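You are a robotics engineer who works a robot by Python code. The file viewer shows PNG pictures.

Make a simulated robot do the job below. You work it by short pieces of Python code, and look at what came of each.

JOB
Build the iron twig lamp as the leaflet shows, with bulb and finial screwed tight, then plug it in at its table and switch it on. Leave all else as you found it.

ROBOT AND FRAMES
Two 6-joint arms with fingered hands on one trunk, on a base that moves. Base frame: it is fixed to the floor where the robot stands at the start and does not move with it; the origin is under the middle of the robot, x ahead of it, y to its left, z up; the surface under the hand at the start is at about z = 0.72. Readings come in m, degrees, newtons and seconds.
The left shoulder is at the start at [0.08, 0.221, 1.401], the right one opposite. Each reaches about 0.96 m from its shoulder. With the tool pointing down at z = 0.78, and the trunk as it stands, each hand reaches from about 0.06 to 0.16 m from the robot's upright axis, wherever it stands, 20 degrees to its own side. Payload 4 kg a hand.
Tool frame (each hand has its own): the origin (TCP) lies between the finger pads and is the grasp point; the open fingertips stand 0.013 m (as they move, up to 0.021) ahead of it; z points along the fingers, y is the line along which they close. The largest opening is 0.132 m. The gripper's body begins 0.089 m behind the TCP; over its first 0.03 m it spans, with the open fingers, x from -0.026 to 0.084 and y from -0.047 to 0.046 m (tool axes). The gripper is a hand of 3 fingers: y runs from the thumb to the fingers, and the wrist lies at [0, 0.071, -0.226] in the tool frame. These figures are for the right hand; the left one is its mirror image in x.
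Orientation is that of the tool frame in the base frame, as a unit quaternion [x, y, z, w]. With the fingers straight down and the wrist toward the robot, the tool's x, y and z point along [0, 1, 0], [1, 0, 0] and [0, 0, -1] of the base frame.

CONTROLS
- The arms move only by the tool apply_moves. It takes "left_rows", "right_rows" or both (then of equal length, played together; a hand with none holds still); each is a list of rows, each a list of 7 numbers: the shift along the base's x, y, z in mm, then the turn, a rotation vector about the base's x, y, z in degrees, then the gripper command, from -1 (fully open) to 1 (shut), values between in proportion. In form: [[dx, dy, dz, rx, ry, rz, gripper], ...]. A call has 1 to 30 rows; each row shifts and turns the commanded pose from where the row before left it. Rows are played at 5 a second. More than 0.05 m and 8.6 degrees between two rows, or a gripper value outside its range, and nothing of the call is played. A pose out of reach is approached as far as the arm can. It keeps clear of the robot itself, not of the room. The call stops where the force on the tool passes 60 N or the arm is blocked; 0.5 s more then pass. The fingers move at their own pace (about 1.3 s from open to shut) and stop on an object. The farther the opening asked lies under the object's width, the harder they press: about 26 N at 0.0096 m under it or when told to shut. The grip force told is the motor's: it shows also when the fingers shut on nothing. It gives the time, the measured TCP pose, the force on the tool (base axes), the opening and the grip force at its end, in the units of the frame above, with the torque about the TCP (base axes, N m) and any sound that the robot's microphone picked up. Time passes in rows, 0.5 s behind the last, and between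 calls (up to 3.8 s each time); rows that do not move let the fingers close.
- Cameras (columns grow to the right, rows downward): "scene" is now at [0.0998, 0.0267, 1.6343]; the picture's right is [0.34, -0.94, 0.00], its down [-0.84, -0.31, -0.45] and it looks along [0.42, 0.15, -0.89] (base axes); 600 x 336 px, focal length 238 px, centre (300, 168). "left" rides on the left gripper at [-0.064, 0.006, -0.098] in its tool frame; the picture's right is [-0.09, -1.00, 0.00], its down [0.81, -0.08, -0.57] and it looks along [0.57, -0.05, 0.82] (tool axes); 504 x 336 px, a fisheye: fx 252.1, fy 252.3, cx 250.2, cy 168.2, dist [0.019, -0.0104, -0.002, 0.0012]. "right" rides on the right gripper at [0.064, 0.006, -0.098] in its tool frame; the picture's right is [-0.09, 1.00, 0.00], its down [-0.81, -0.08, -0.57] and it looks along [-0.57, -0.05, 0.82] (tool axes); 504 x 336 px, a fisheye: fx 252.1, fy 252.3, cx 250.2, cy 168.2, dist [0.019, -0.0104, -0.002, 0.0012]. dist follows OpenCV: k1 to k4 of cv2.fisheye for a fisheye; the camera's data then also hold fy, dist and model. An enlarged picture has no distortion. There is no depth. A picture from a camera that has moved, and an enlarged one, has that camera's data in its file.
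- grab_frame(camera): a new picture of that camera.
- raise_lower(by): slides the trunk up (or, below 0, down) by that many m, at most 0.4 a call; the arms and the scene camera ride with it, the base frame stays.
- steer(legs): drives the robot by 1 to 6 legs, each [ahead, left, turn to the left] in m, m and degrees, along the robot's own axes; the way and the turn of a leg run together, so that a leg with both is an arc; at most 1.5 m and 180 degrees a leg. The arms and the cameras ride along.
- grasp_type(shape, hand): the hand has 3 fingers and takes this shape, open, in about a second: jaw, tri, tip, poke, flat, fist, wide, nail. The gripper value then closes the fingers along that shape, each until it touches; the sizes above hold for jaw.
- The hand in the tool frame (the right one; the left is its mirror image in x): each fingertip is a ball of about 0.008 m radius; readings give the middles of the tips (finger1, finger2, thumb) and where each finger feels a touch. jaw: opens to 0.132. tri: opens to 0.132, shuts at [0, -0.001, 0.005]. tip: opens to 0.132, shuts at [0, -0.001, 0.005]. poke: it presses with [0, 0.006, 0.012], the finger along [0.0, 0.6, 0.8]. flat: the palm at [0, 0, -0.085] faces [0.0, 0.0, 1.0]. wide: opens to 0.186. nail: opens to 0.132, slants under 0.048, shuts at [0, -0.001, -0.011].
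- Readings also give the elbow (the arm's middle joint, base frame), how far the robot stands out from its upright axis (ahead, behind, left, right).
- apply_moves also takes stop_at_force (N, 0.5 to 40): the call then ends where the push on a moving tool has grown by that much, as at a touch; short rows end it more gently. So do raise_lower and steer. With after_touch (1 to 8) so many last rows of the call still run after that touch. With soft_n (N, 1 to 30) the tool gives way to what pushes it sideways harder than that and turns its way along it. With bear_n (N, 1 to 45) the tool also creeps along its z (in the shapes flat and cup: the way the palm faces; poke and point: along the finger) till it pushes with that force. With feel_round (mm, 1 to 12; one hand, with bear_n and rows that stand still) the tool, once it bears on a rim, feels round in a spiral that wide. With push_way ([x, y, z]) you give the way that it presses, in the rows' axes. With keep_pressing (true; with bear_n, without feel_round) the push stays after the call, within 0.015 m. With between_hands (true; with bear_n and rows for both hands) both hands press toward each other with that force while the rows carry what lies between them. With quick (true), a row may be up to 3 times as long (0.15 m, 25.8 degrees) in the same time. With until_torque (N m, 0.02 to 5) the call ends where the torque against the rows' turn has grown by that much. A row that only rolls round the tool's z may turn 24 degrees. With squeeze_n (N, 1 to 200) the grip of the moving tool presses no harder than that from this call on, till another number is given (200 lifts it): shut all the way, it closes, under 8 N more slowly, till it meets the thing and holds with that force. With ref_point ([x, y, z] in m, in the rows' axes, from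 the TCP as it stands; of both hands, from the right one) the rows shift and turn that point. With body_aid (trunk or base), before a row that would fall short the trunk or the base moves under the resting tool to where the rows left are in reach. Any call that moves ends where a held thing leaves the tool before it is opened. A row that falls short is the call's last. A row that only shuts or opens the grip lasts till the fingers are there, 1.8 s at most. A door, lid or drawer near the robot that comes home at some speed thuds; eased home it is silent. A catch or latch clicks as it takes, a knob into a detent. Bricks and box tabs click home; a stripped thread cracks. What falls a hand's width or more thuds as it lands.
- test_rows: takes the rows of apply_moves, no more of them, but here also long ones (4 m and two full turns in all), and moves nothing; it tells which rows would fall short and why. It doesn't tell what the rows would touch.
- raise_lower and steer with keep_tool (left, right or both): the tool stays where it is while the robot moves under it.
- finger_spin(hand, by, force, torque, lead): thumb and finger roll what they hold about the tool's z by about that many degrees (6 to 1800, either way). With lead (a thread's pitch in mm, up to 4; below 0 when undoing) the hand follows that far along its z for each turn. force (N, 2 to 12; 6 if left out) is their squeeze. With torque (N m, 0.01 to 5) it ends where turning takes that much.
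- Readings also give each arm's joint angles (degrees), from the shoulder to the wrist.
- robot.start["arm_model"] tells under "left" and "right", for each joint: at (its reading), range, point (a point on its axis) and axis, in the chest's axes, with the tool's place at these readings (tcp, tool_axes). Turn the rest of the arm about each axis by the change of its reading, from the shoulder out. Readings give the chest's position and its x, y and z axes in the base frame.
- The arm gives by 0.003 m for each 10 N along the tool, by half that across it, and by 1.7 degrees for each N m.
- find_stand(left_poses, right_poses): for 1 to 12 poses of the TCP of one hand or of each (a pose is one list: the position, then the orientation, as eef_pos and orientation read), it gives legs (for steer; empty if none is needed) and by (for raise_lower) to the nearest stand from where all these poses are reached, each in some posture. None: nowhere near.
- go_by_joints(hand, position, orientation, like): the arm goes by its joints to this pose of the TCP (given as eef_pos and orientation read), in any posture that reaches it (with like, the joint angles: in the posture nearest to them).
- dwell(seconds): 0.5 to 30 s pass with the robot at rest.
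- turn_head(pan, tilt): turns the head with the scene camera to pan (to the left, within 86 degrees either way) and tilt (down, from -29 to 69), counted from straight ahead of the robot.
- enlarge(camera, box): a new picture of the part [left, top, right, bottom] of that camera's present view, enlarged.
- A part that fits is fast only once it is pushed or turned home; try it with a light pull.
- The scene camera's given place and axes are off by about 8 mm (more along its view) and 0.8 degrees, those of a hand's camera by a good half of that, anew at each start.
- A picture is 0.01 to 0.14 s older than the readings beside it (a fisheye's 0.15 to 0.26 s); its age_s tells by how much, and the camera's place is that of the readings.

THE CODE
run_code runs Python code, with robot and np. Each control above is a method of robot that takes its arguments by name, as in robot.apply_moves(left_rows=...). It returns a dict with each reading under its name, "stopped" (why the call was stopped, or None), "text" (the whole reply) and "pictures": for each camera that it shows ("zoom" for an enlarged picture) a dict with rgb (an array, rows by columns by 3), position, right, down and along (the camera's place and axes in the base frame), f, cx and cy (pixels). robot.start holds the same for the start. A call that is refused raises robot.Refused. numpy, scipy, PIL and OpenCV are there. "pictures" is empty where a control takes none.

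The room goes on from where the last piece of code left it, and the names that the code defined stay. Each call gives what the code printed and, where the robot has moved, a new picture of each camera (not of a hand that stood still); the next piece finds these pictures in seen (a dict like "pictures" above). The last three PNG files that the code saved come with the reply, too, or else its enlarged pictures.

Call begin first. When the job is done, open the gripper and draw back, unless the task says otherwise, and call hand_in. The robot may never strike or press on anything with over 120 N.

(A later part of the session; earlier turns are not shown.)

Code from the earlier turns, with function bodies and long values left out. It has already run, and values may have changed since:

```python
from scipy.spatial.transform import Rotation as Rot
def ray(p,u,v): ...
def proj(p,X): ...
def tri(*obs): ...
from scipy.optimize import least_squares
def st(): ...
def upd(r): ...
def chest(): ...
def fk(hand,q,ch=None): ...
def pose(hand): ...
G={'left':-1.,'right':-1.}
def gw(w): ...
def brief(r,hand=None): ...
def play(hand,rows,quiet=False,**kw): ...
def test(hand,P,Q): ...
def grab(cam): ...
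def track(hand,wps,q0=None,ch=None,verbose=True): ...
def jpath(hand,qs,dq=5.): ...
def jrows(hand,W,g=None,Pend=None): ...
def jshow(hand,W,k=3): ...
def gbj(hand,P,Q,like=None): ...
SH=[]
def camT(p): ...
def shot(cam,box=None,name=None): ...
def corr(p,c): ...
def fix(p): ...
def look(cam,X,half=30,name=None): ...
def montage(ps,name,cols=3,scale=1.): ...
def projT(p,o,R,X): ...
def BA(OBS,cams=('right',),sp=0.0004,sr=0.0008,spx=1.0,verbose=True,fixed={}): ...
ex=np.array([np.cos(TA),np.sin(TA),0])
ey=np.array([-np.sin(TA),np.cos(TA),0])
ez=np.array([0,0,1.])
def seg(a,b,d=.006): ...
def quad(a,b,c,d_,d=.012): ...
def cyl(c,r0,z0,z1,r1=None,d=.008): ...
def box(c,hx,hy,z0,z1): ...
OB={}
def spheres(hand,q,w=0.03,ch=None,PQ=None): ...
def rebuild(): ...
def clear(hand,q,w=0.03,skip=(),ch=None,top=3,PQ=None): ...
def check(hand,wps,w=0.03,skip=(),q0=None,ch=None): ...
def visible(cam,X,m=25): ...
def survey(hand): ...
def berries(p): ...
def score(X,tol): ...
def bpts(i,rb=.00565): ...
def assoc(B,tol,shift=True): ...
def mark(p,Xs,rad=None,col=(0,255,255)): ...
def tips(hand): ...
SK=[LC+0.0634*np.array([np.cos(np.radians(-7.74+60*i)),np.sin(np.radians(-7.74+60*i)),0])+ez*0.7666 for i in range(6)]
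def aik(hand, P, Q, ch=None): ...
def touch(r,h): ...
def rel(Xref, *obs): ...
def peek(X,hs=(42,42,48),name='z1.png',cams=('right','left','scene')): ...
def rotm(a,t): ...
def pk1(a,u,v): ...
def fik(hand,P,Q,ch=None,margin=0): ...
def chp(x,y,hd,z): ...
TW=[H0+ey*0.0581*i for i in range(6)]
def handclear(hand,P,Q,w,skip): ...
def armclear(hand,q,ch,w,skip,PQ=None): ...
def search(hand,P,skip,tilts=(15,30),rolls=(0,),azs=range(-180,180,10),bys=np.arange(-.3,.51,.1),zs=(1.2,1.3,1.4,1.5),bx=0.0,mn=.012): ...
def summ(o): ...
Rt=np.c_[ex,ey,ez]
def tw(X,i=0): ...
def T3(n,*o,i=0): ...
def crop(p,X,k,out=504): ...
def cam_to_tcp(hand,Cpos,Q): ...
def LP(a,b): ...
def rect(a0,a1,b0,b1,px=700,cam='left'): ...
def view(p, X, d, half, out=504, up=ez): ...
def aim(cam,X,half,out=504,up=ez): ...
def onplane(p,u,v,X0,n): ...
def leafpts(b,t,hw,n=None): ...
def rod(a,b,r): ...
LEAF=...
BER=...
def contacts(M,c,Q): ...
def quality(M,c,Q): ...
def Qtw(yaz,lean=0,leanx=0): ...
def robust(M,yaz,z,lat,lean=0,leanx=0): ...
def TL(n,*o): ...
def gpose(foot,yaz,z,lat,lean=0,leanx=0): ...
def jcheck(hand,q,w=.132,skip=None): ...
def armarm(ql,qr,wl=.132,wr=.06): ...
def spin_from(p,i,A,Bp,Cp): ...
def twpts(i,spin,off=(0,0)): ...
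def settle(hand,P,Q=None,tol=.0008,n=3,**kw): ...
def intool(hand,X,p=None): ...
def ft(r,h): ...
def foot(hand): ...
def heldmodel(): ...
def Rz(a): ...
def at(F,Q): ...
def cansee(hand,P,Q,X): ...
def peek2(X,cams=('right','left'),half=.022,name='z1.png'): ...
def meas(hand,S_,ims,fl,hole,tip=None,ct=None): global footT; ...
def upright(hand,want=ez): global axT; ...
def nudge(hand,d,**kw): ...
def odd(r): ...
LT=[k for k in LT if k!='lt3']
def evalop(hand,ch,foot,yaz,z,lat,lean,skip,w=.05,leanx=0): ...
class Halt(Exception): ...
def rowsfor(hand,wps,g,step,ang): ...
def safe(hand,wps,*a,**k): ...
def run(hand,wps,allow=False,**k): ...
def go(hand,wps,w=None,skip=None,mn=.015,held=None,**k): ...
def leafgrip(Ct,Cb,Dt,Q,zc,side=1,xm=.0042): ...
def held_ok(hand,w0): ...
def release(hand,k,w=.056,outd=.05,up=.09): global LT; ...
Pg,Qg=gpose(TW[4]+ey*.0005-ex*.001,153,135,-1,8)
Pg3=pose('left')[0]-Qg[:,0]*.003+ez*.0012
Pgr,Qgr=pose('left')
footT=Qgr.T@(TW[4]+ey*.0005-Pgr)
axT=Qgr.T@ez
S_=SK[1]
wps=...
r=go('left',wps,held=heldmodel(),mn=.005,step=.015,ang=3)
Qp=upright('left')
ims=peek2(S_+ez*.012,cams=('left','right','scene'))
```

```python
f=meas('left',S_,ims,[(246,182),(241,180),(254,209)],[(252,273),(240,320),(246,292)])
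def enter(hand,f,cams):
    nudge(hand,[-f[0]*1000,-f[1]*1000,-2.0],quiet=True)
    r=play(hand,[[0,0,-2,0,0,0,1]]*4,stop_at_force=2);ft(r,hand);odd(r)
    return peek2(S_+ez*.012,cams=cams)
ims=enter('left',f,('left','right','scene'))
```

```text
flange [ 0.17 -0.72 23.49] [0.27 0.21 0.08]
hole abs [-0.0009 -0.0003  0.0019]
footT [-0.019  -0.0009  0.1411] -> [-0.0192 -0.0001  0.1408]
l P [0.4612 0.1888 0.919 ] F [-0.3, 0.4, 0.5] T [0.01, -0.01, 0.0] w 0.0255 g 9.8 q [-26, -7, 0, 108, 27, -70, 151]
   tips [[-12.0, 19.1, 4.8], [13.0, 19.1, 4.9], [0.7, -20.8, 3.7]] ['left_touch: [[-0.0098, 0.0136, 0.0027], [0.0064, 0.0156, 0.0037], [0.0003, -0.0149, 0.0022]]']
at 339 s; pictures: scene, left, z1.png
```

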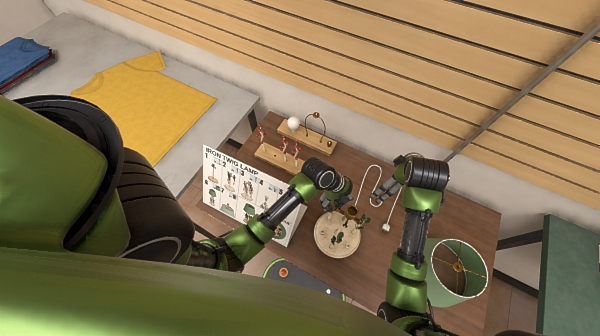

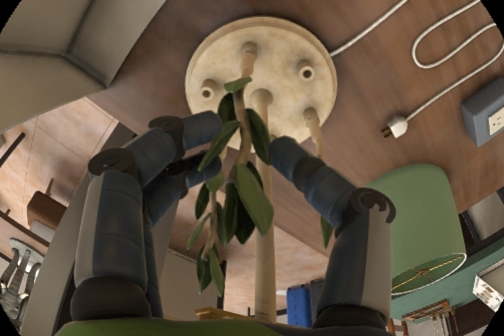

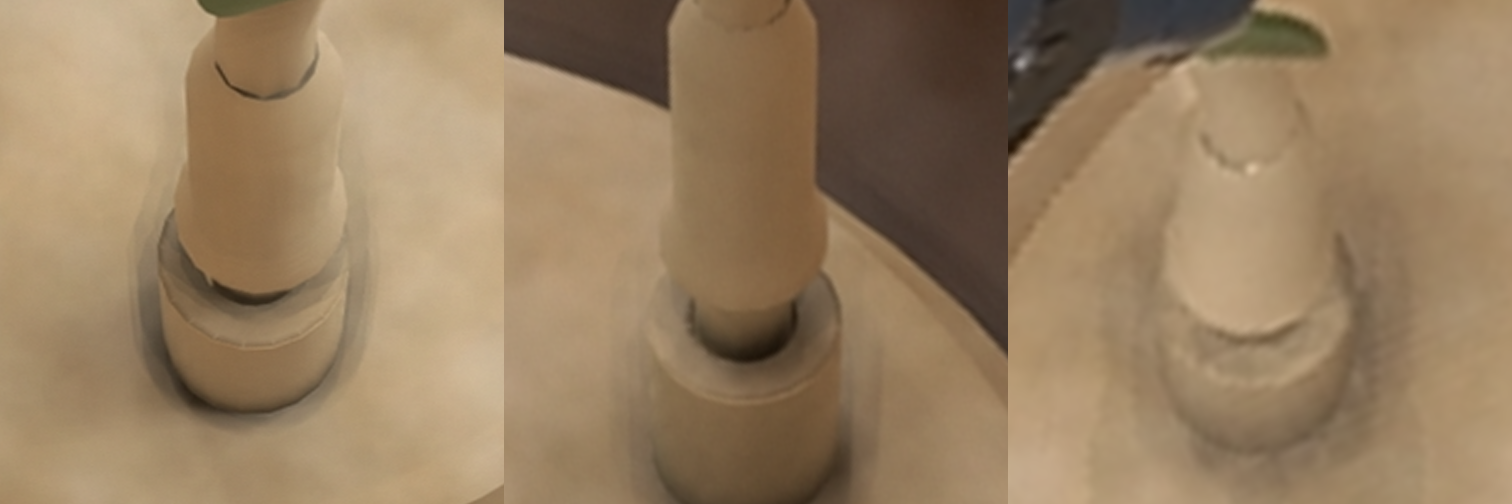

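```python
r=play('left',[[0,0,-1.5,0,0,0,1]]*5+[[0,0,-.7,0,0,0,1]]*14,stop_at_force=6);odd(r);ft(r,'left')
ims=peek2(S_+ez*.012,cams=('left','right','scene'))
if 'snap' in r['text']:
    release('left',1)
for nm,h,ch,ft_,y_,sk in [('pick5','left',chest(),TW[5],177,['tw5']),('s0','left',chest(),SK[0],100,[]),('s0','left',chest(),SK[0],115,[])]:
    print(nm,y_,evalop(h,ch,ft_,y_,161.5,6.7,0,LT+sk,.03))
```

```text
l P [0.4606 0.1878 0.9074] F [-0.1, -1.0, -0.4] T [-0.02, -0.01, 0.03] w 0.0252 g 10.2 q [-26, -7, 0, 106, 27, -68, 150]
STOPPED: stopped in row 19 (left hand): the force on the tool changed by as much as was asked; the commanded pose now lies on the row's line, as far along as the tool got
heard snap
   ! ['heard: snap', "stopped in row 19 (left hand): the force on the tool changed by as much as was asked; the commanded pose now lies on the row's line, as far along as the tool got"]
   tips [[-11.9, 19.3, 3.9], [13.0, 19.1, 4.9], [0.7, -20.8, 3.7]] ['left_touch: [[-0.009, 0.0139, 0.0024], [0.0073, 0.0148, 0.0049], [0.0001, -0.0148, 0.0023]]']
clear (0.007, 'lt1', 'tip', 0, 1, 4) arm-arm 0.063 end q [-18, 0, 0, 114, 29, -85, 150] held 
l P [0.5013 0.2162 0.9951] F [0.2, -1.4, 0.5] T [-0.02, 0.0, -0.04] w 0.0559 g 0.0 q [-19, -1, 0, 115, 29, -85, 151]
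  err mm [-1.2 -0.3 -1.9] deg [0. 0. 0.]
pick5 177 ([21, 16, 0, 79, 23, -62, 143], [(0.072, 'tw3', 'tip'), (0.092, 'leaflet', 'fore')])
s0 100 ([-33, 1, 0, 102, 32, -79, 126], [(-0.005, 'lt1', 'fing'), (0.005, 'lt5', 'fing')])
s0 115 ([-35, -1, 0, 104, 24, -71, 141], [(-0.002, 'lt1', 'fing'), (0.004, 'stem', 'palm')])
at 351 s; pictures: scene, left, z1.png
```

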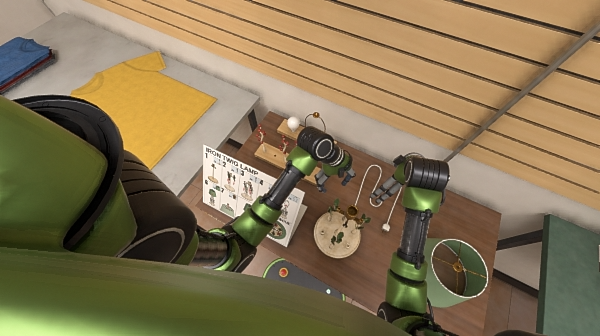

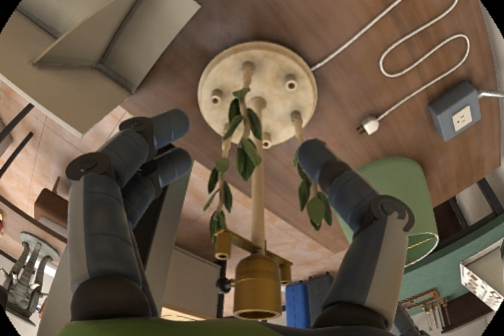

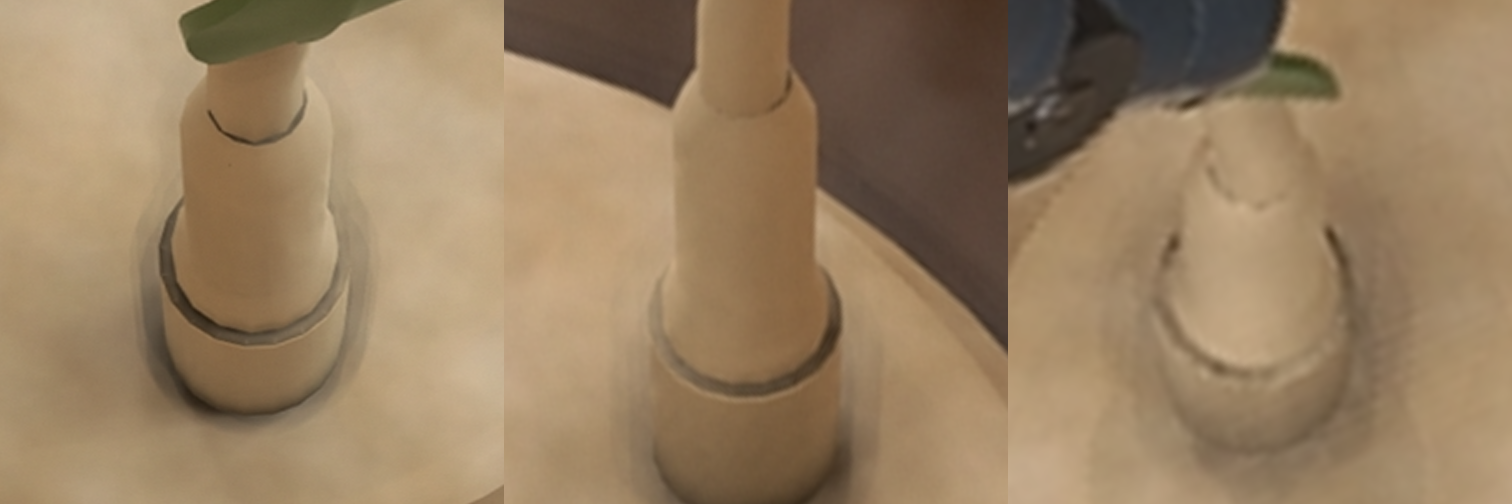

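```python
pr=[x for x in SH if x['cam']=='right' and 'dist' in x][-1];P_,Q_=pr['tool']['right']
for nm,uv,x in [('w9 PIP',(360,177),.021),('w9 DIP',(304,135),.020),('w9 thumb',(117,215),.009),('w9 thumbDIP',(185,186),0.0),('w26 PIP',(374,178),.021),('w26 DIP',(318,133),.02),('w26 th',(103,215),.009),('w60 PIP',(404,182),.021),('w60 DIP',(354,135),.02),('w60 th',(85,222),.009),('w132 PIP',(413,184),.021),('w132 DIP',(398,138),.02),('w132 th',(82,220),.009)]:
    print(nm,intool('right',onplane(pr,*uv,P_+Q_[:,0]*x,Q_[:,0]),pr))
```

```text
w9 PIP [ 21.   39.7 -40.4]
w9 DIP [20.  27.3 -9.1]
w9 thumb [  9.  -45.8 -39.1]
w9 thumbDIP [  0.  -26.1 -11.6]
w26 PIP [ 21.   44.1 -41.5]
w26 DIP [20.  33.4 -8. ]
w26 th [  9.  -52.7 -39.1]
w60 PIP [ 21.   53.6 -44.9]
w60 DIP [ 20.   48.1 -11.3]
w60 th [  9.  -59.9 -43.2]
w132 PIP [ 21.   56.3 -46.3]
w132 DIP [ 20.   67.2 -15.4]
w132 th [  9.  -62.2 -42.1]
at 351 s; pictures: none, as the robot has not moved
```

```python
def spheres(hand,q,w=0.03,ch=None,PQ=None):
    P,Q,pts=fk(hand,q,ch);s=1 if hand=='right' else -1;L=[]
    if PQ is not None: P,Q=PQ
    ws=[.009,.026,.06,.132];I=lambda v:np.interp(w,ws,v)/1000
    for xs,sy,dip,pip in[((-.012,.012),1,I([27,33,48,67]),I([40,44,54,57])),((0,),-1,I([27,34,47,68]),I([46,53,60,63]))]:
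        ch_=np.array([(w/2+.008,.005),(dip,-.010),(pip,-.042),(.028,-.089)])
        for x in xs:
            for t in np.arange(0,3.01,.25):
                y,z=[np.interp(t,[0,1,2,3],ch_[:,j]) for j in(0,1)];L.append(('tip' if t<.3 else 'fing',[x,sy*y,z],np.interp(t,[0,1,2,3],[.0085,.0095,.0115,.012])))
    L+=[('palm',[0,y,-.115],.028) for y in(-.02,0,.02)]+[('cam',[s*.062,0,-.108],.022),('cam',[s*.035,0,-.115],.02),('neck',[0,0,-.15],.042),('neck',[0,.035,-.185],.04),('wrist',[0,.071,-.226],.058)]
    N=[l[0] for l in L];C=list(P+np.array([l[1] for l in L])@Q.T);Rr=[l[2] for l in L]
    for t in np.linspace(0.15,1,6): N.append('fore');C.append(pts[5]+(pts[4]-pts[5])*t);Rr.append(.045+.01*t)
    for t in (.5,1): N.append('elbow');C.append(pts[4]+(pts[3]-pts[4])*t);Rr.append(.075)
    for t in (.33,.66): N.append('upper');C.append(pts[3]+(pts[2]-pts[3])*t);Rr.append(.065)
    return N,np.array(C),np.array(Rr)
def cloud(M,foot,rot):
    o=[]
    for d in np.vstack([np.eye(3),-np.eye(3)]): o.append(M[::2,:3]+d*M[::2,3:4])
    if len(M)<900: o+= [M[M[:,3]>5,:3]+d*5.9 for d in Rot.random(60,random_state=0).apply([0,0,1.])]
    return foot+np.vstack(o+[seg((0,0,0),(0,0,30),3)])@Rz(rot).T/1000
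LEAF2=np.vstack([LEAF,leafpts((0,6.7,54),(0,17.3,100),10)]);BER2=np.vstack([BER,[[0,17.5,82,5.7]]]);print(len(LEAF2),len(BER2))
for k,rot in [(3,-57),(5,23),(1,-31)]: OB['lt%d'%k]=cloud(LEAF2,SK[k],rot)
for i in (2,3,5): OB['tw%d'%i]=cloud(BER2,TW[i]+ey*.001,-7.3)
rebuild()
for y_ in (85,90,100,110): print('s0',y_,evalop('left',chest(),SK[0],y_,161.5,6.7,0,LT,.028))
for bx,by in [(.05,.32),(.05,.36)]:
    ch=chp(bx,by,0,1.50);print('--',bx,by)
    print('R pick2',evalop('right',ch,TW[2],177,161.5,6.7,0,LT+['tw2'],.028))
    for y_ in (140,150,160): print('R s4',y_,evalop('right',ch,SK[4],y_,161.5,6.7,0,LT,.028))
    for y_ in (177,185,190): print('L pick3',y_,evalop('left',ch,TW[3],y_,161.5,6.7,0,LT+['tw3','tw2'],.028))
    for y_ in (200,210,220): print('L s2',y_,evalop('left',ch,SK[2],y_,161.5,6.7,0,LT,.028))
```

```text
7067 404
s0 85 ([-32, 3, 0, 99, 38, -88, 113], [(0.001, 'lt5', 'fing'), (0.002, 'lt1', 'fing')])
s0 90 ([-32, 3, 0, 100, 36, -85, 117], [(0.003, 'lt1', 'fing'), (0.004, 'lt5', 'fing')])
s0 100 ([-33, 1, 0, 102, 32, -79, 126], [(0.002, 'lt1', 'fing'), (0.01, 'lt5', 'fing')])
s0 110 ([-34, 0, 0, 103, 27, -73, 136], [(0.004, 'lt1', 'fing'), (0.006, 'stem', 'palm')])
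-- 0.05 0.32
R pick2 ([-35, 28, 0, 59, -31, -61, -126], [(0.028, 'tw3', 'tip'), (0.095, 'stem', 'elbow')])
R s4 140 ([-10, -27, 0, 125, -34, -76, -120], [(0.007, 'lt3', 'fing'), (0.011, 'stem', 'fing')])
R s4 150 ([-8, -29, 0, 126, -29, -69, -131], [(0.012, 'lt3', 'fing'), (0.017, 'stem', 'fing')])
R s4 160 ([-5, -30, 0, 127, -23, -63, -144], [(0.016, 'lt3', 'fing'), (0.017, 'stem', 'fing')])
L pick3 177 None
L pick3 185 None
L pick3 190 ([-10, 13, 0, 82, -10, -56, -164], [(0.087, 'tw5', 'tip'), (0.095, 'leaflet', 'fore')])
L s2 200 ([-61, 6, 0, 95, -38, -88, -109], [(0.006, 'stem', 'fing'), (0.009, 'lt3', 'fing')])
L s2 210 ([-61, 7, 0, 93, -40, -94, -101], [(0.004, 'stem', 'fing'), (0.005, 'lt3', 'fing')])
L s2 220 ([-61, 9, 0, 90, -40, -100, -93], [(0.001, 'stem', 'fing'), (0.003, 'lt3', 'fing')])
-- 0.05 0.36
R pick2 ([-31, 24, 0, 66, -29, -62, -131], [(0.028, 'tw3', 'tip'), (0.099, 'stem', 'elbow')])
R s4 140 ([1, -28, 0, 125, -30, -70, -130], [(0.007, 'lt3', 'fing'), (0.011, 'stem', 'fing')])
R s4 150 ([4, -29, 0, 126, -23, -64, -142], [(0.012, 'lt3', 'fing'), (0.017, 'stem', 'fing')])
R s4 160 ([7, -30, 0, 126, -15, -59, -157], [(0.016, 'lt3', 'fing'), (0.017, 'stem', 'fing')])
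L pick3 177 None
L pick3 185 ([-14, 14, 0, 80, -9, -56, -165], [(0.085, 'tw5', 'tip'), (0.096, 'leaflet', 'fore')])
L pick3 190 ([-15, 15, 0, 80, -13, -57, -159], [(0.087, 'tw5', 'tip'), (0.096, 'leaflet', 'fore')])
L s2 200 ([-64, 11, 0, 88, -38, -88, -107], [(0.006, 'stem', 'fing'), (0.009, 'lt3', 'fing')])
L s2 210 ([-64, 13, 0, 86, -40, -94, -98], [(0.004, 'stem', 'fing'), (0.005, 'lt3', 'fing')])
L s2 220 ([-63, 15, 0, 83, -40, -100, -90], [(0.001, 'stem', 'fing'), (0.003, 'lt3', 'fing')])
at 351 s; pictures: none, as the robot has not moved
```

```python
def berry_now(i,cams):
    ims=[aim(c,TW[i]+ez*.15,.035) for c in cams];out={}
    dets=[berries(p) for p in ims]
    for n,x in [('T',(-1.5,2.3,163)),('B',(-.7,-15.7,161)),('A',(14.3,9.7,172.3)),('C',(-15.1,10.3,136))]:
        X=TW[i]+Rt@np.array(x)/1000;o=[]
        for p,d in zip(ims,dets):
            if d:
                D=np.array([a[:2] for a in d]);e=np.linalg.norm(D-proj(p,X),axis=1);k=e.argmin()
                if e[k]<35: o.append((p,*D[k]))
        if len(o)>=2: out[n],e=tri(*o);print(n,tw(out[n],i),np.round(e*1000,1))
        elif o:
            c,d=ray(*o[0]);out[n]=c+d*(X[2]-c[2])/d[2];print(n,'one view',tw(out[n],i))
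    return out,ims
Pg,Qg=gpose(TW[5],177,161,6.7,3)
P_,Q_=pose('left')
go('left',[((0.58,0.33,1.03),Rz(10)@Q_),(Pg+ez*.10,Qg),(Pg+ez*.05,Qg)],g=gw(.03))
upd(robot.dwell(seconds=.5))
bb,ims=berry_now(5,('left','scene','right'));montage(ims,'z1.png')
```

```text
clear (0.033, 'tw5', 'tip', 2, 4, 4) arm-arm 0.087 end q [23, 18, 0, 85, 24, -70, 147] held 
l P [0.67   0.5758 0.9608] F [0.0, 0.4, 0.3] T [0.0, 0.02, -0.03] w 0.031 g 0.1 q [23, 17, 0, 86, 24, -71, 147]
  err mm [1.  2.2 0.1] deg [0.02 0.3  0.06]
T one view (array([ -1.9,  -1.1, 163. ]), 2.2, -151)
B one view (array([ -1.1, -19.2, 161. ]), 19.2, -93)
A (array([ 13.3,   7.7, 174.9]), 15.4, 30) [0.8 0.8]
C one view (array([-15.4,   7. , 136. ]), 16.9, 156)
at 355 s; pictures: scene, left, z1.png
```

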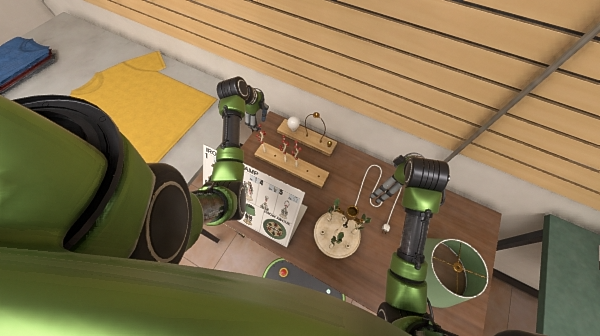

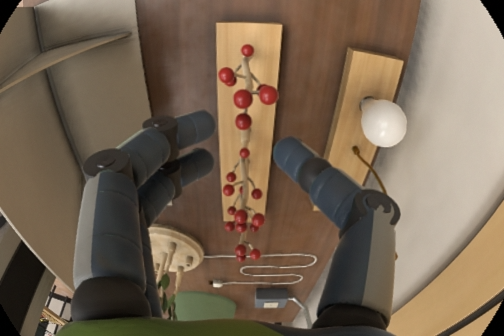

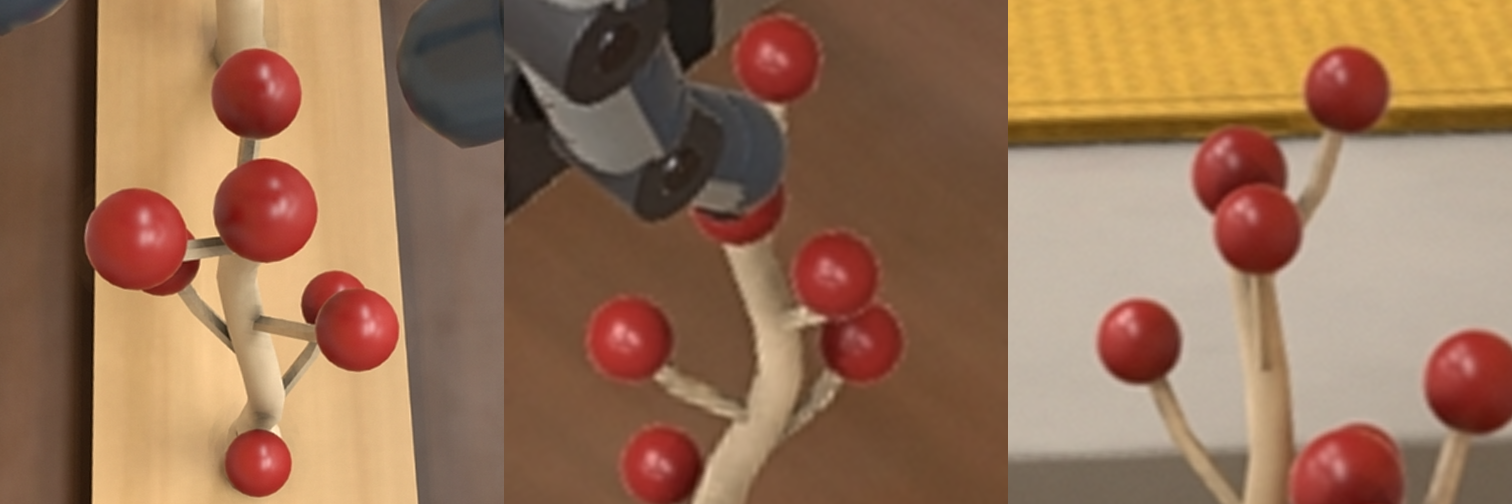

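```python
BM=np.array([(-1.5,2.3,163.1),(-.8,-15.7,161),(14.3,9.7,172.3),(-15.1,10.3,136.1),(14.7,-6.9,122.3),(-15.3,-7.2,96.3),(-.5,18.4,81.7)])/1000
def berryfit(i,p):
    d=berries(p);D=np.array([a[:2] for a in d]);X0=TW[i]+BM@Rt.T;U=np.array([proj(p,x) for x in X0])
    E=np.linalg.norm(U[:,None]-D[None],axis=2);pr_=[(k,E[k].argmin()) for k in range(7) if E[k].min()<32 and E[:,E[k].argmin()].argmin()==k]
    c=TW[i]+ez*.16
    def T(x): return c+x[:3]+Rot.from_rotvec(x[3:]).apply(X0-c)
    def f(x): X=T(x);return np.r_[np.ravel([proj(p,X[k])-D[j] for k,j in pr_])/2.5,x[:3]/.004,x[3:]/[.015,.015,.1]]
    o=least_squares(f,np.zeros(6),x_scale=.001,loss='soft_l1');print('fit',len(pr_),np.round(Rt.T@o.x[:3]*1000,1),np.round(np.degrees(o.x[3:]),1),np.round(np.abs(o.fun[:2*len(pr_)]).max()*2.5,1))
    return T(o.x),o.x
Xb,x=berryfit(5,ims[0])
def berrypose(Xb,Q,dz=-.0005):
    c=(Xb[0]+Xb[1])/2+ez*dz;return c-Q[:,2]*.0045+Q[:,1]*.0
Pg=berrypose(Xb,Qg);print(Pg)
go('left',[(Pg+ez*.025,Qg)],skip=LT+['tw5'],quiet=True,step=.01);upd(robot.dwell(seconds=.5))
p=aim('left',TW[5]+ez*.145,.04);Xb,x=berryfit(5,p);Pg=berrypose(Xb,Qg);print(Pg)
go('left',[(Pg,Qg)],skip=LT+['tw5'],step=.006,stop_at_force=2.5);settle('left',Pg,Qg);upd(robot.dwell(seconds=.5))
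p=aim('left',TW[5]+ez*.15,.035);Xb,x=berryfit(5,p);print([intool('left',x) for x in Xb[:3]])
montage([mark(p,Xb),aim('right',TW[5]+ez*.16,.04)],'z1.png')
```

```text
fit 5 [-0.3 -3.   0.9] [-0.1  0.  -0.2] 0.9
[0.6675 0.5707 0.9121]
clear (0.082, 'tw3', 'tip', 0, 2, 2) arm-arm 0.337 end q [22, 17, 0, 82, 24, -67, 145] held 
  err mm [-0.9 -1.9  0.4] deg [ 0.09  0.21 -0.09]
fit 5 [-0.7 -3.3  0.9] [ 0.1  0.4 -1.4] 19.0
[0.6669 0.5706 0.9121]
clear (0.076, 'tw3', 'tip', 0, 2, 2) arm-arm 0.336 end q [22, 17, 0, 79, 25, -63, 143] held 
l P [0.6675 0.571  0.9135] F [-0.6, -0.2, 0.4] T [0.0, -0.02, -0.02] w 0.031 g 0.1 q [22, 16, 0, 80, 25, -64, 144]
  err mm [0.6 0.4 1.4] deg [ 0.13 -0.2   0.08]
  settled [ 0.1  0.1 -0.2]
fit 4 [-1.2 -1.4  2.1] [-0.1 -0.2  0.4] 0.3
[array([-10.4,   1.2,   0.8]), array([ 7.4, -0.5,  3.8]), array([-18.3, -14.1,  -8.8])]
at 360 s; pictures: scene, left, z1.png
```

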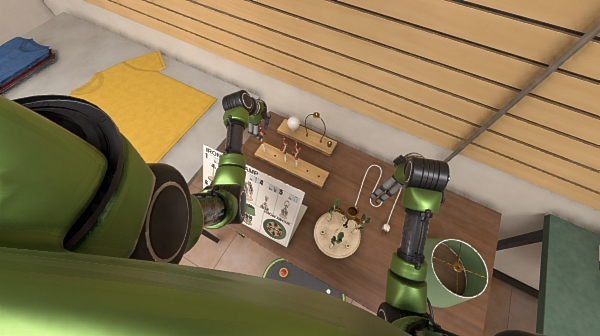

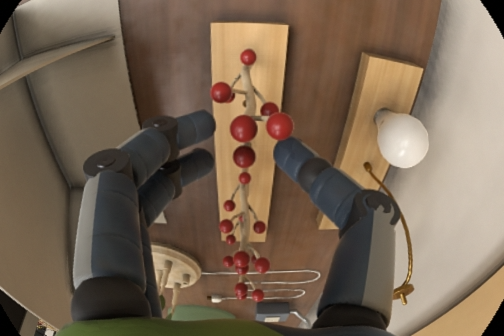

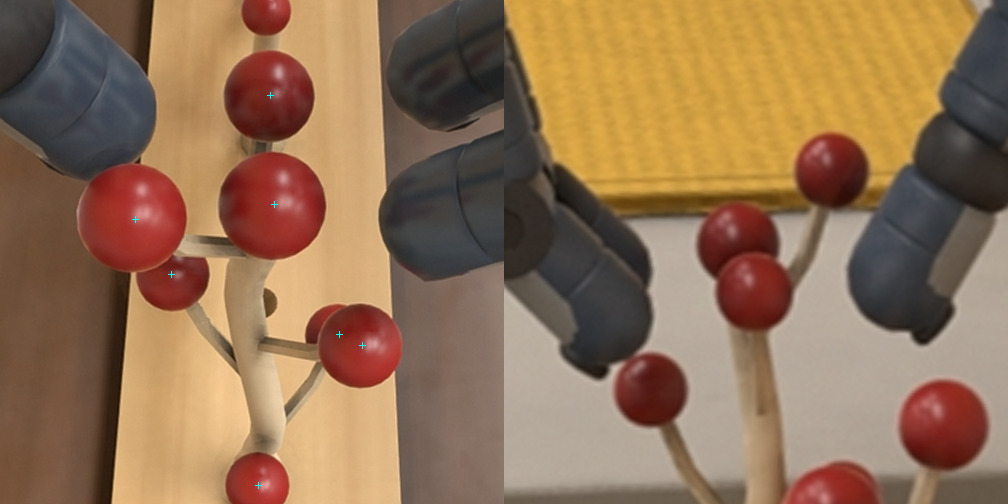

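```python
settle('left',pose('left')[0]+ez*.0015-Qg[:,0]*.0015,Qg)
for w_ in (.016,.011,.006,.0):
    r=play('left',[[0,0,0,0,0,0,gw(w_)]]*3,squeeze_n=8,quiet=True);ft(r,'left')
brief(r,'left')
montage([aim('left',TW[5]+ez*.155,.035),aim('right',TW[5]+ez*.16,.04)],'z1.png')
```

```text
settled [-0.1  0.   1.7]
   tips [[-12.4, 15.2, 6.6], [12.4, 17.0, 5.1], [-0.1, -17.1, 4.2]] []
l P [0.6671 0.5722 0.9148] F [-0.6, 0.3, 0.7] T [0.01, -0.03, -0.01] w 0.0102 g 0.1 q [22, 16, 0, 80, 25, -64, 144]
STOPPED: stopped in row 3 (left hand): the held thing left the tool; the commanded pose is now the measured one
   tips [[-12.4, 13.9, 5.3], [13.1, 12.8, 4.0], [0.3, -14.4, 4.6]] []
   tips [[-11.7, 9.2, 4.2], [13.0, 10.9, 4.8], [-0.3, -11.0, 3.3]] ['left_touch: [-, [0.0064, 0.0064, 0.0053], [0.0011, -0.0067, 0.0039]]']
   tips [[-11.9, 7.7, 3.8], [12.3, 9.6, 5.4], [-0.3, -11.0, 3.3]] ['left_touch: [[-0.0128, 0.0016, 0.0043], [0.0068, 0.006, 0.0049], [-0.0004, -0.0051, 0.0041]]']
l P [0.6671 0.5722 0.9148] F [-1.0, 0.1, 0.3] T [0.01, 0.0, 0.0] w 0.0065 g 5.4 q [22, 16, 0, 80, 25, -64, 144]
at 367 s; pictures: scene, left, z1.png
```

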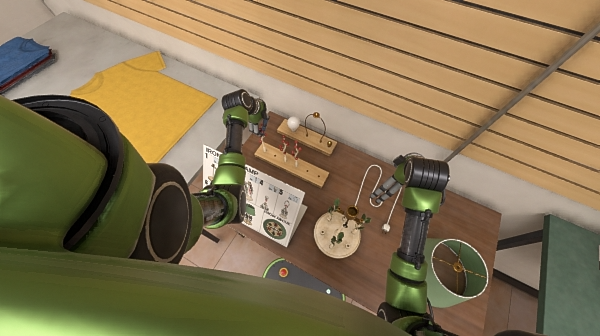

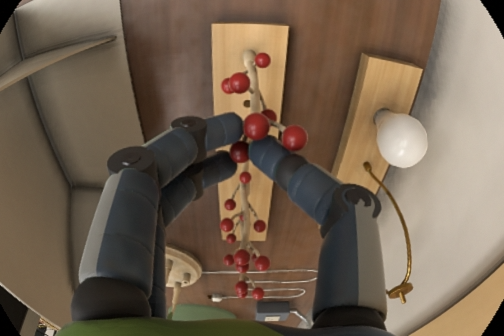

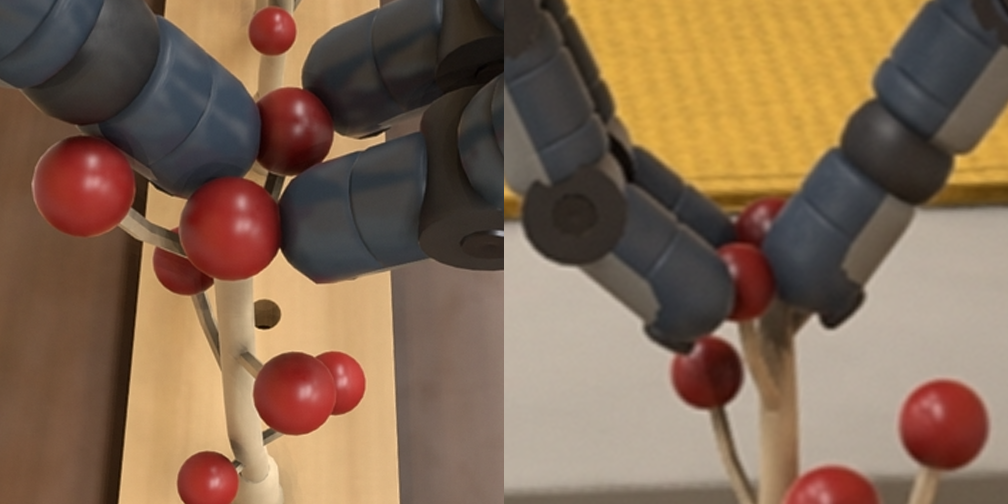

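```python
def berryfit(i,p,x0=None,base=None):
    d=berries(p);D=np.array([a[:2] for a in d]);base=TW[i] if base is None else base;X0=base+BM@Rt.T;c=base+ez*.16
    def T(x): return c+x[:3]+Rot.from_rotvec(x[3:]).apply(X0-c)
    best=None
    for sp in ([np.zeros(6)] if x0 is None else [x0])+[np.array([0,0,0,0,0,np.radians(a)]) for a in(-30,-20,-10,10,20,30)]:
        x=sp.copy()
        for tol in (45,20):
            U=np.array([proj(p,X) for X in T(x)]);E=np.linalg.norm(U[:,None]-D[None],axis=2)
            pr_=[(k,E[k].argmin()) for k in range(7) if E[k].min()<tol and E[:,E[k].argmin()].argmin()==k]
            if len(pr_)<3: break
            def f(x):
                X=T(x);return np.r_[np.ravel([proj(p,X[k])-D[j] for k,j in pr_])/1.5,x[:3]/.005,x[3:]/[.03,.03,.5]]
            o=least_squares(f,x,x_scale=.001,loss='soft_l1');x=o.x
        else:
            sc=o.cost-4*len(pr_)
            if best is None or sc<best[0]: best=(sc,x,len(pr_),np.abs(o.fun[:2*len(pr_)]).max()*1.5)
    print('fit',best[2],np.round(Rt.T@best[1][:3]*1000,1),np.round(np.degrees(best[1][3:]),1),round(best[3],1))
    return T(best[1]),best[1]
p=aim('left',TW[5]+ez*.14,.04);Xb,x=berryfit(5,p);print([intool('left',x) for x in Xb[:3]])
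r=play('left',[[0,0,0,0,0,0,gw(.028)]]*4,quiet=True);upd(robot.dwell(seconds=.5))
p2=aim('left',TW[5]+ez*.14,.04);Xb2,x2=berryfit(5,p2);print([intool('left',x) for x in Xb2[:3]])
montage([mark(p,Xb),mark(p2,Xb2),aim('right',TW[5]+ez*.16,.04)],'z1.png')
```

```text
fit 3 [ 2.8 -1.7  1.2] [ -0.7   1.7 -26.6] 0.2
[array([-9.6, -4.1,  4.8]), array([7.1, 2.5, 7.4]), array([ -9.7, -21.8,  -3.9])]
fit 4 [-1.8 -3.2  1.2] [  0.1   0.3 -27.7] 1.1
[array([-7.8,  0.4,  4.9]), array([8.7, 7.3, 7.8]), array([ -7.5, -17.1,  -4.2])]
at 370 s; pictures: scene, left, z1.png
```

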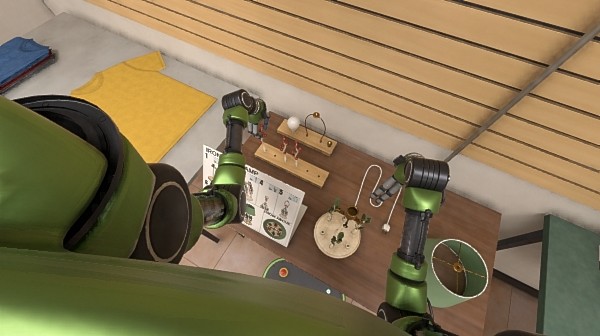

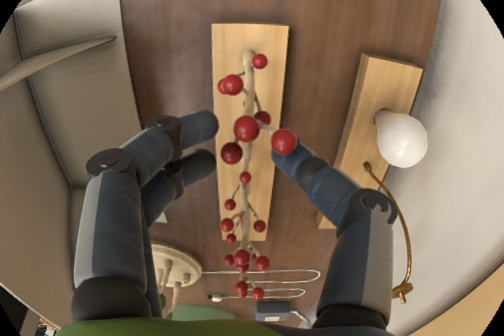

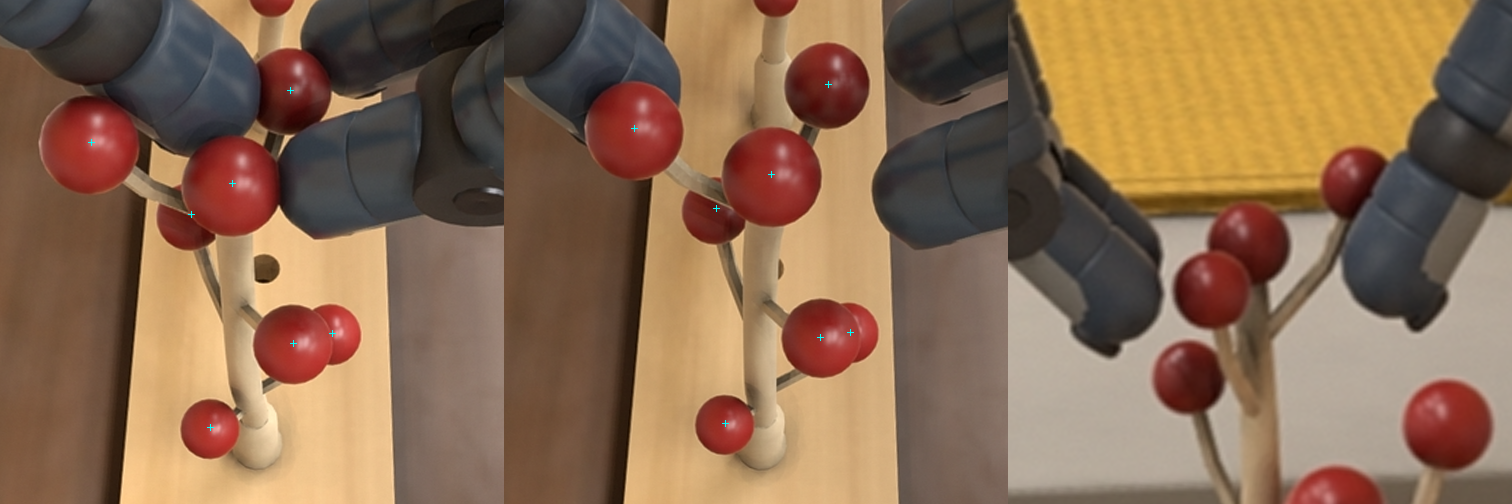

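```python
BIAS={'left':np.array([-.003,0,-.002]),'right':np.array([.0,0,.0])}
def berrypose(hand,Xb,lean):
    Q_=pose(hand)[1];T_,B_=Xb[0]+Q_@BIAS[hand],Xb[1]+Q_@BIAS[hand];d=Rt.T@(B_-T_);yaz=np.degrees(np.arctan2(d[1],d[0]))-90
    Q=Rt@Qtw(yaz,lean);print('yaz',yaz%360);return (T_+B_)/2-Q[:,2]*.0046,Q
Pg,Qg=berrypose('left',Xb2,0)
go('left',[(Pg,Qg)],skip=LT+['tw5'],step=.003,ang=3,stop_at_force=2.5);settle('left',Pg,Qg);upd(robot.dwell(seconds=.5))
p=aim('left',TW[5]+ez*.14,.04);Xb,x=berryfit(5,p,x2);print([intool('left',x)+BIAS['left']*1000 for x in Xb[:3]])
montage([mark(p,Xb+0),mark(aim('left',TW[5]+ez*.155,.03),tips('left'),.008),aim('right',TW[5]+ez*.16,.04)],'z1.png')
```

```text
yaz 154.48787127982945
clear (0.072, 'tw3', 'fing', 0, 6, 6) arm-arm 0.338 end q [24, 19, 0, 76, 34, -74, 119] held 
l P [0.6634 0.5753 0.9128] F [-0.6, -0.5, -0.1] T [0.02, 0.01, -0.02] w 0.0276 g 0.0 q [24, 18, 0, 78, 34, -74, 120]
  err mm [-0.3  0.1 -2.1] deg [-0.41  0.04  0.2 ]
  settled [-0.4 -0.7  0.1]
fit 4 [-1.4 -2.8 -0.7] [  0.3   0.6 -29.6] 5.5
[array([-10.2,  -1.1,   5.4]), array([ 7.7, -0.4,  7.6]), array([-16.5, -17.5,  -3.6])]
at 374 s; pictures: scene, left, z1.png
```

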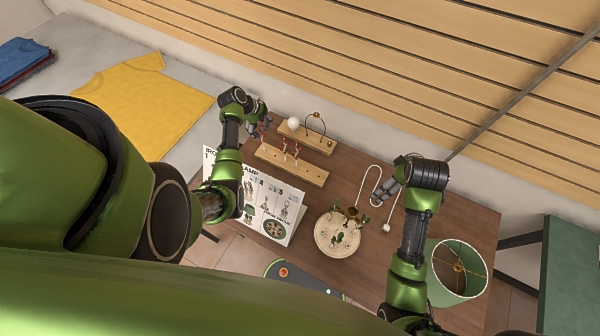

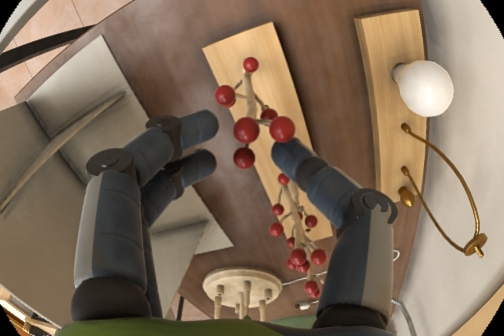

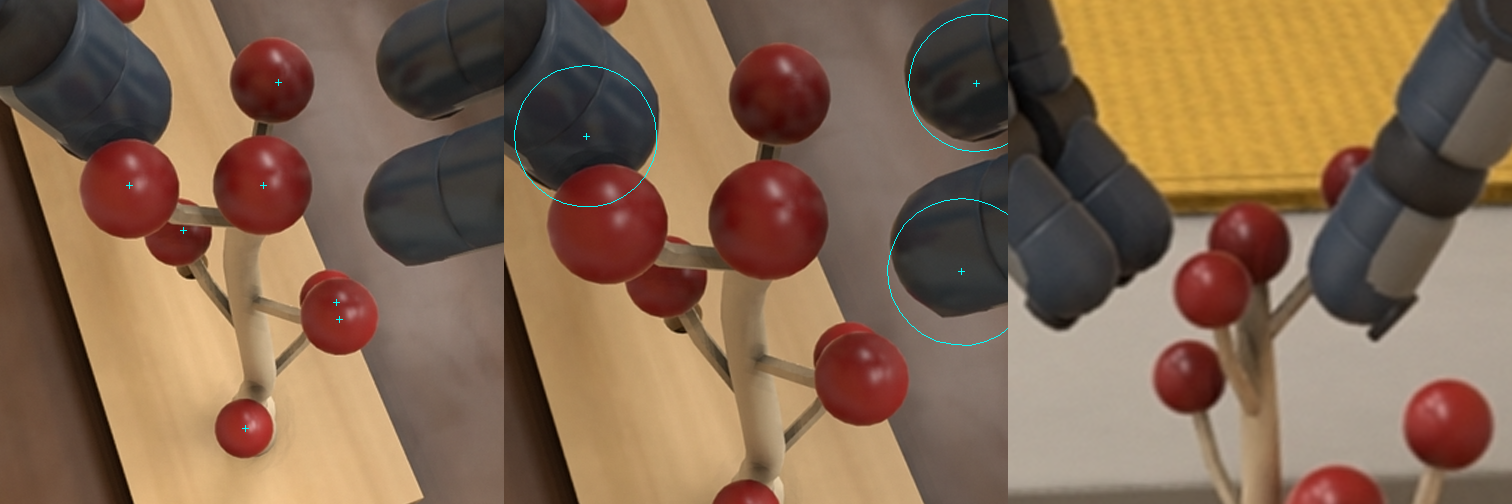

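```python
for h in ['left','right']:
    L=[x for x in SH if x['cam']==h and 'fullT' in x]
    A=np.array([x['tool'][h][1].T@(x['fullT'][0]-x['tool'][h][0]) for x in L])*1000
    print(h,A.mean(0),A.std(0),A[-3:])
print(pose('left')[0],robot.dwell(seconds=.5)['left_eef_pos'],robot.dwell(seconds=.5)['left_eef_pos'],st()['left_fingertips'])
upd(robot.dwell(seconds=.5))
p=look('left',pose('left')[0]+pose('left')[1][:,2]*.005,70)
q=dict(p);q['position'],R_=p['rawT'];q['right'],q['down'],q['along']=R_.T
montage([mark(p,tips('left'),.008),mark(q,tips('left'),.008)],'z1.png')
```

```text
left [-64.1398   5.4471 -99.8579] [1.3622 1.0137 0.7574] [[-63.3644   5.7228 -99.314 ]
 [-63.3644   5.7228 -99.314 ]
 [-63.3644   5.7228 -99.314 ]]
right [ 63.8437   6.1909 -97.4366] [1.829  1.0886 1.4229] [[ 65.0877   6.0557 -97.4132]
 [ 65.0877   6.0557 -97.4132]
 [ 65.0877   6.0557 -97.4132]]
[0.6637 0.5746 0.915 ] [0.6637, 0.5746, 0.9152] [0.6636, 0.5746, 0.9152] [[-0.0125, 0.0204, 0.0054], [0.0119, 0.0217, 0.005], [-0.0006, -0.0226, 0.0038]]
at 375 s; pictures: scene, z1.png
```

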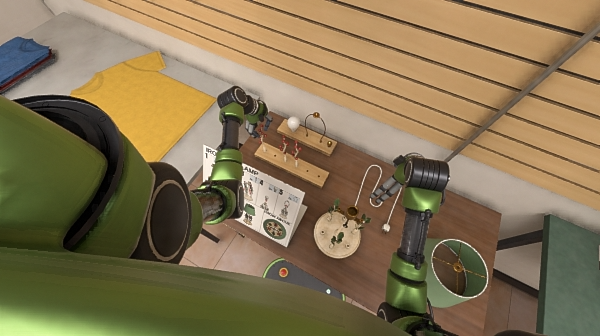

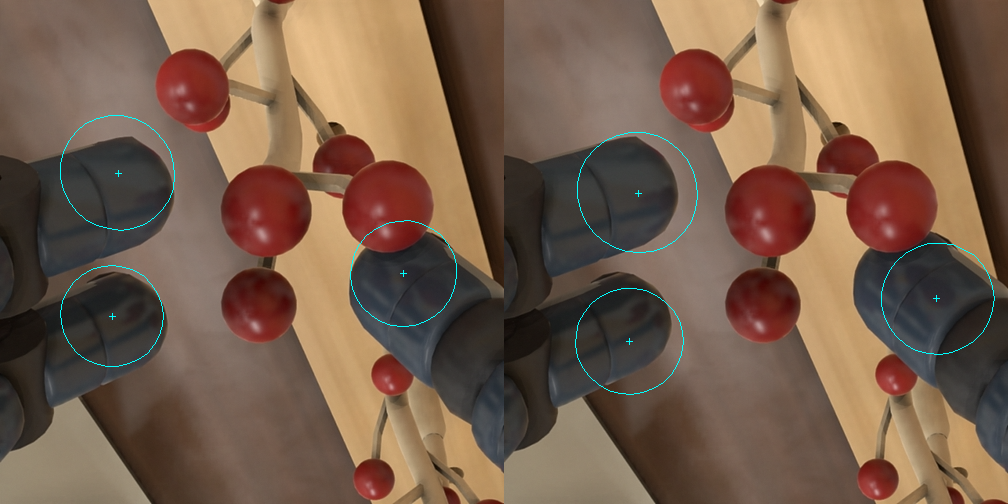

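```python
MT={}
for h in ['left','right']:
    L=[x for x in SH if x['cam']==h and 'fullT' in x]
    Rm=Rot.from_matrix([x['tool'][h][1].T@x['fullT'][1] for x in L]);MT[h]=(np.array([.064*(1 if h=='right' else -1),.006,-.098]),Rm.mean().as_matrix())
    print(h,np.degrees((Rm*Rm.mean().inv()).as_rotvec().std(0)))
def cpose(h,p=None):
    o,R=camT(grab(h)) if p is None else p['fullT'];Q=R@MT[h][1].T;return o-Q@MT[h][0],Q
def fine(hand,P,tol=.0005,n=3):
    for i in range(n):
        d=P-cpose(hand)[0]
        if np.linalg.norm(d)<tol: break
        play(hand,[[*(d*1000),0,0,0,G[hand]]]+[[0,0,0,0,0,0,G[hand]]]*2,quiet=True)
    print('  fine',np.round((cpose(hand)[0]-P)*1000,2))
def intool(hand,X,p=None):
    P,Q=cpose(hand,p if p is not None and p['cam']==hand else None);return np.round(Q.T@(X-P)*1000,1)
P_,Q_=cpose('left');fine('left',P_-ez*.0024-Q_[:,0]*.0014-Q_[:,1]*.0007)
p=aim('left',TW[5]+ez*.14,.04);Xb,x=berryfit(5,p,x2);print([intool('left',x,p) for x in Xb[:3]])
for w_ in (.016,.011,.006,.0):
    r=play('left',[[0,0,0,0,0,0,gw(w_)]]*3,squeeze_n=8,quiet=True);ft(r,'left')
p2=aim('left',TW[5]+ez*.14,.04);Xb,x=berryfit(5,p2,x2);print([intool('left',x,p2) for x in Xb[:3]])
montage([p,p2,aim('right',TW[5]+ez*.16,.04)],'z1.png')
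```

```text
left [0.0754 0.0653 0.0672]
right [0.0625 0.0847 0.0664]
  fine [ 0.29 -1.87 -0.09]
fit 3 [ -3.5 -10.8 -13.5] [  1.7  -3.4 -15. ] 1.4
[array([ 1. ,  0.4, 19. ]), array([18.5, -3.6, 21.8]), array([ -8.6, -13.4,   8.7])]
   tips [[-11.9, 14.7, 5.3], [11.3, 16.2, 5.2], [-0.4, -16.6, 4.1]] []
l P [0.666  0.5758 0.9119] F [-0.8, 0.7, 0.0] T [-0.02, 0.01, -0.02] w 0.0094 g 0.0 q [24, 18, 0, 77, 34, -73, 120]
STOPPED: stopped in row 3 (left hand): the held thing left the tool; the commanded pose is now the measured one
   tips [[-12.2, 12.9, 5.7], [12.2, 14.2, 4.6], [-0.6, -15.3, 4.4]] []
   tips [[-12.2, 10.5, 5.3], [11.8, 11.1, 3.7], [0.5, -10.9, 3.0]] ['left_touch: [[-0.0117, 0.0043, 0.0033], [0.0091, 0.0048, 0.0052], [-0.0012, -0.0061, 0.003]]']
   tips [[-12.2, 10.5, 5.3], [11.8, 11.1, 3.7], [0.5, -10.9, 3.0]] ['left_touch: [[-0.0114, 0.0045, 0.0045], [0.0099, 0.0047, 0.0052], [-0.0012, -0.0063, 0.0034]]']
Traceback (most recent call last):
  File "code104", line 21, in <module>
    p2=aim('left',TW[5]+ez*.14,.04);Xb,x=berryfit(5,p2,x2);print([intool('left',x,p2) for x in Xb[:3]])
                                         ~~~~~~~~^^^^^^^^^
  File "code101", line 18, in berryfit
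    print('fit',best[2],np.round(Rt.T@best[1][:3]*1000,1),np.round(np.degrees(best[1][3:]),1),round(best[3],1))
                ~~~~^^^
TypeError: 'NoneType' object is not subscriptable
at 382 s; pictures: scene, left, 1149_zoom.png, 1157_zoom.png
```

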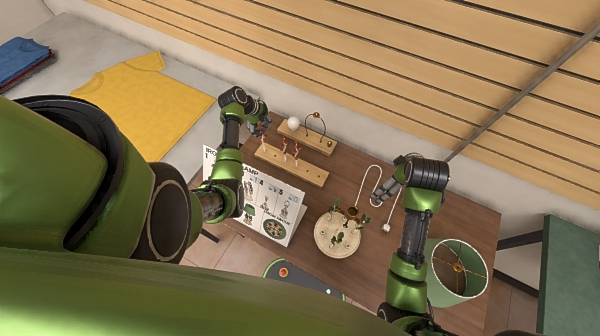

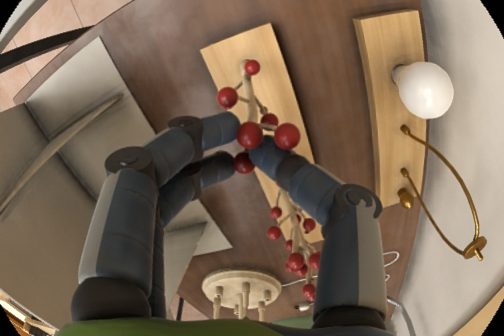

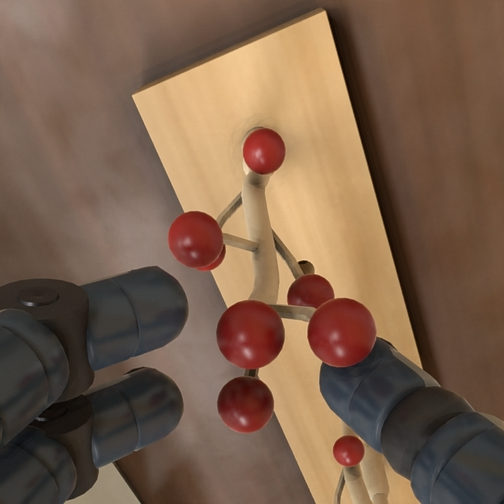

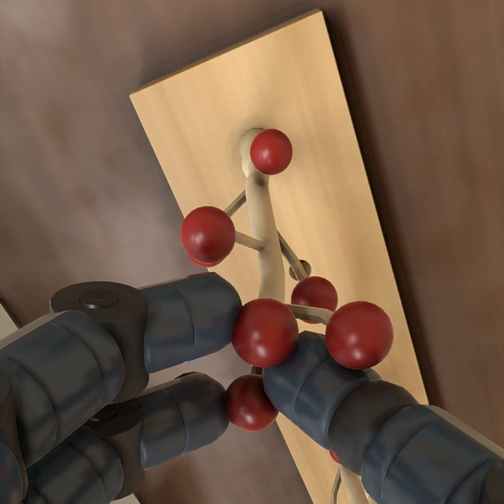

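```python
r=play('left',[[0,0,0,0,0,0,1]]*3,squeeze_n=12,quiet=True);ft(r,'left')
Pgr,Qgr=pose('left');footT=Qgr.T@(TW[5]-Pgr);pivT=np.array([-.009,-.0025,.0045]);axT=(pivT-footT)/np.linalg.norm(pivT-footT);print(footT,Qgr@axT)
a=aim('left',TW[5]+ez*.1,.06)
r=play('left',[[0,0,2,0,0,0,1]]*4+[[0,0,0,0,0,0,1]]*3,stop_at_force=4);ft(r,'left')
montage([a,aim('left',TW[5]+ez*.108,.06),aim('scene',TW[5]+ez*.02,.04)],'z1.png')
```

```text
tips [[-12.2, 10.5, 5.3], [11.8, 11.1, 3.7], [0.5, -10.9, 3.0]] ['left_touch: [[-0.0105, 0.0034, 0.0034], [0.01, 0.0053, 0.004], [-0.0008, -0.0055, 0.0023]]']
[-0.0062 -0.0004  0.1664] [0.0171 0.0126 0.9998]
l P [0.6663 0.5749 0.9198] F [0.9, -0.5, -1.0] T [0.04, 0.03, 0.0] w 0.0086 g 12.1 q [24, 18, 0, 78, 34, -74, 120]
   tips [[-12.2, 10.5, 5.3], [11.8, 11.1, 3.7], [0.5, -10.9, 3.0]] ['left_touch: [[-0.0108, 0.0041, 0.0025], [0.0101, 0.0052, 0.0035], [-0.0006, -0.0047, 0.0027]]']
at 385 s; pictures: scene, left, z1.png
```

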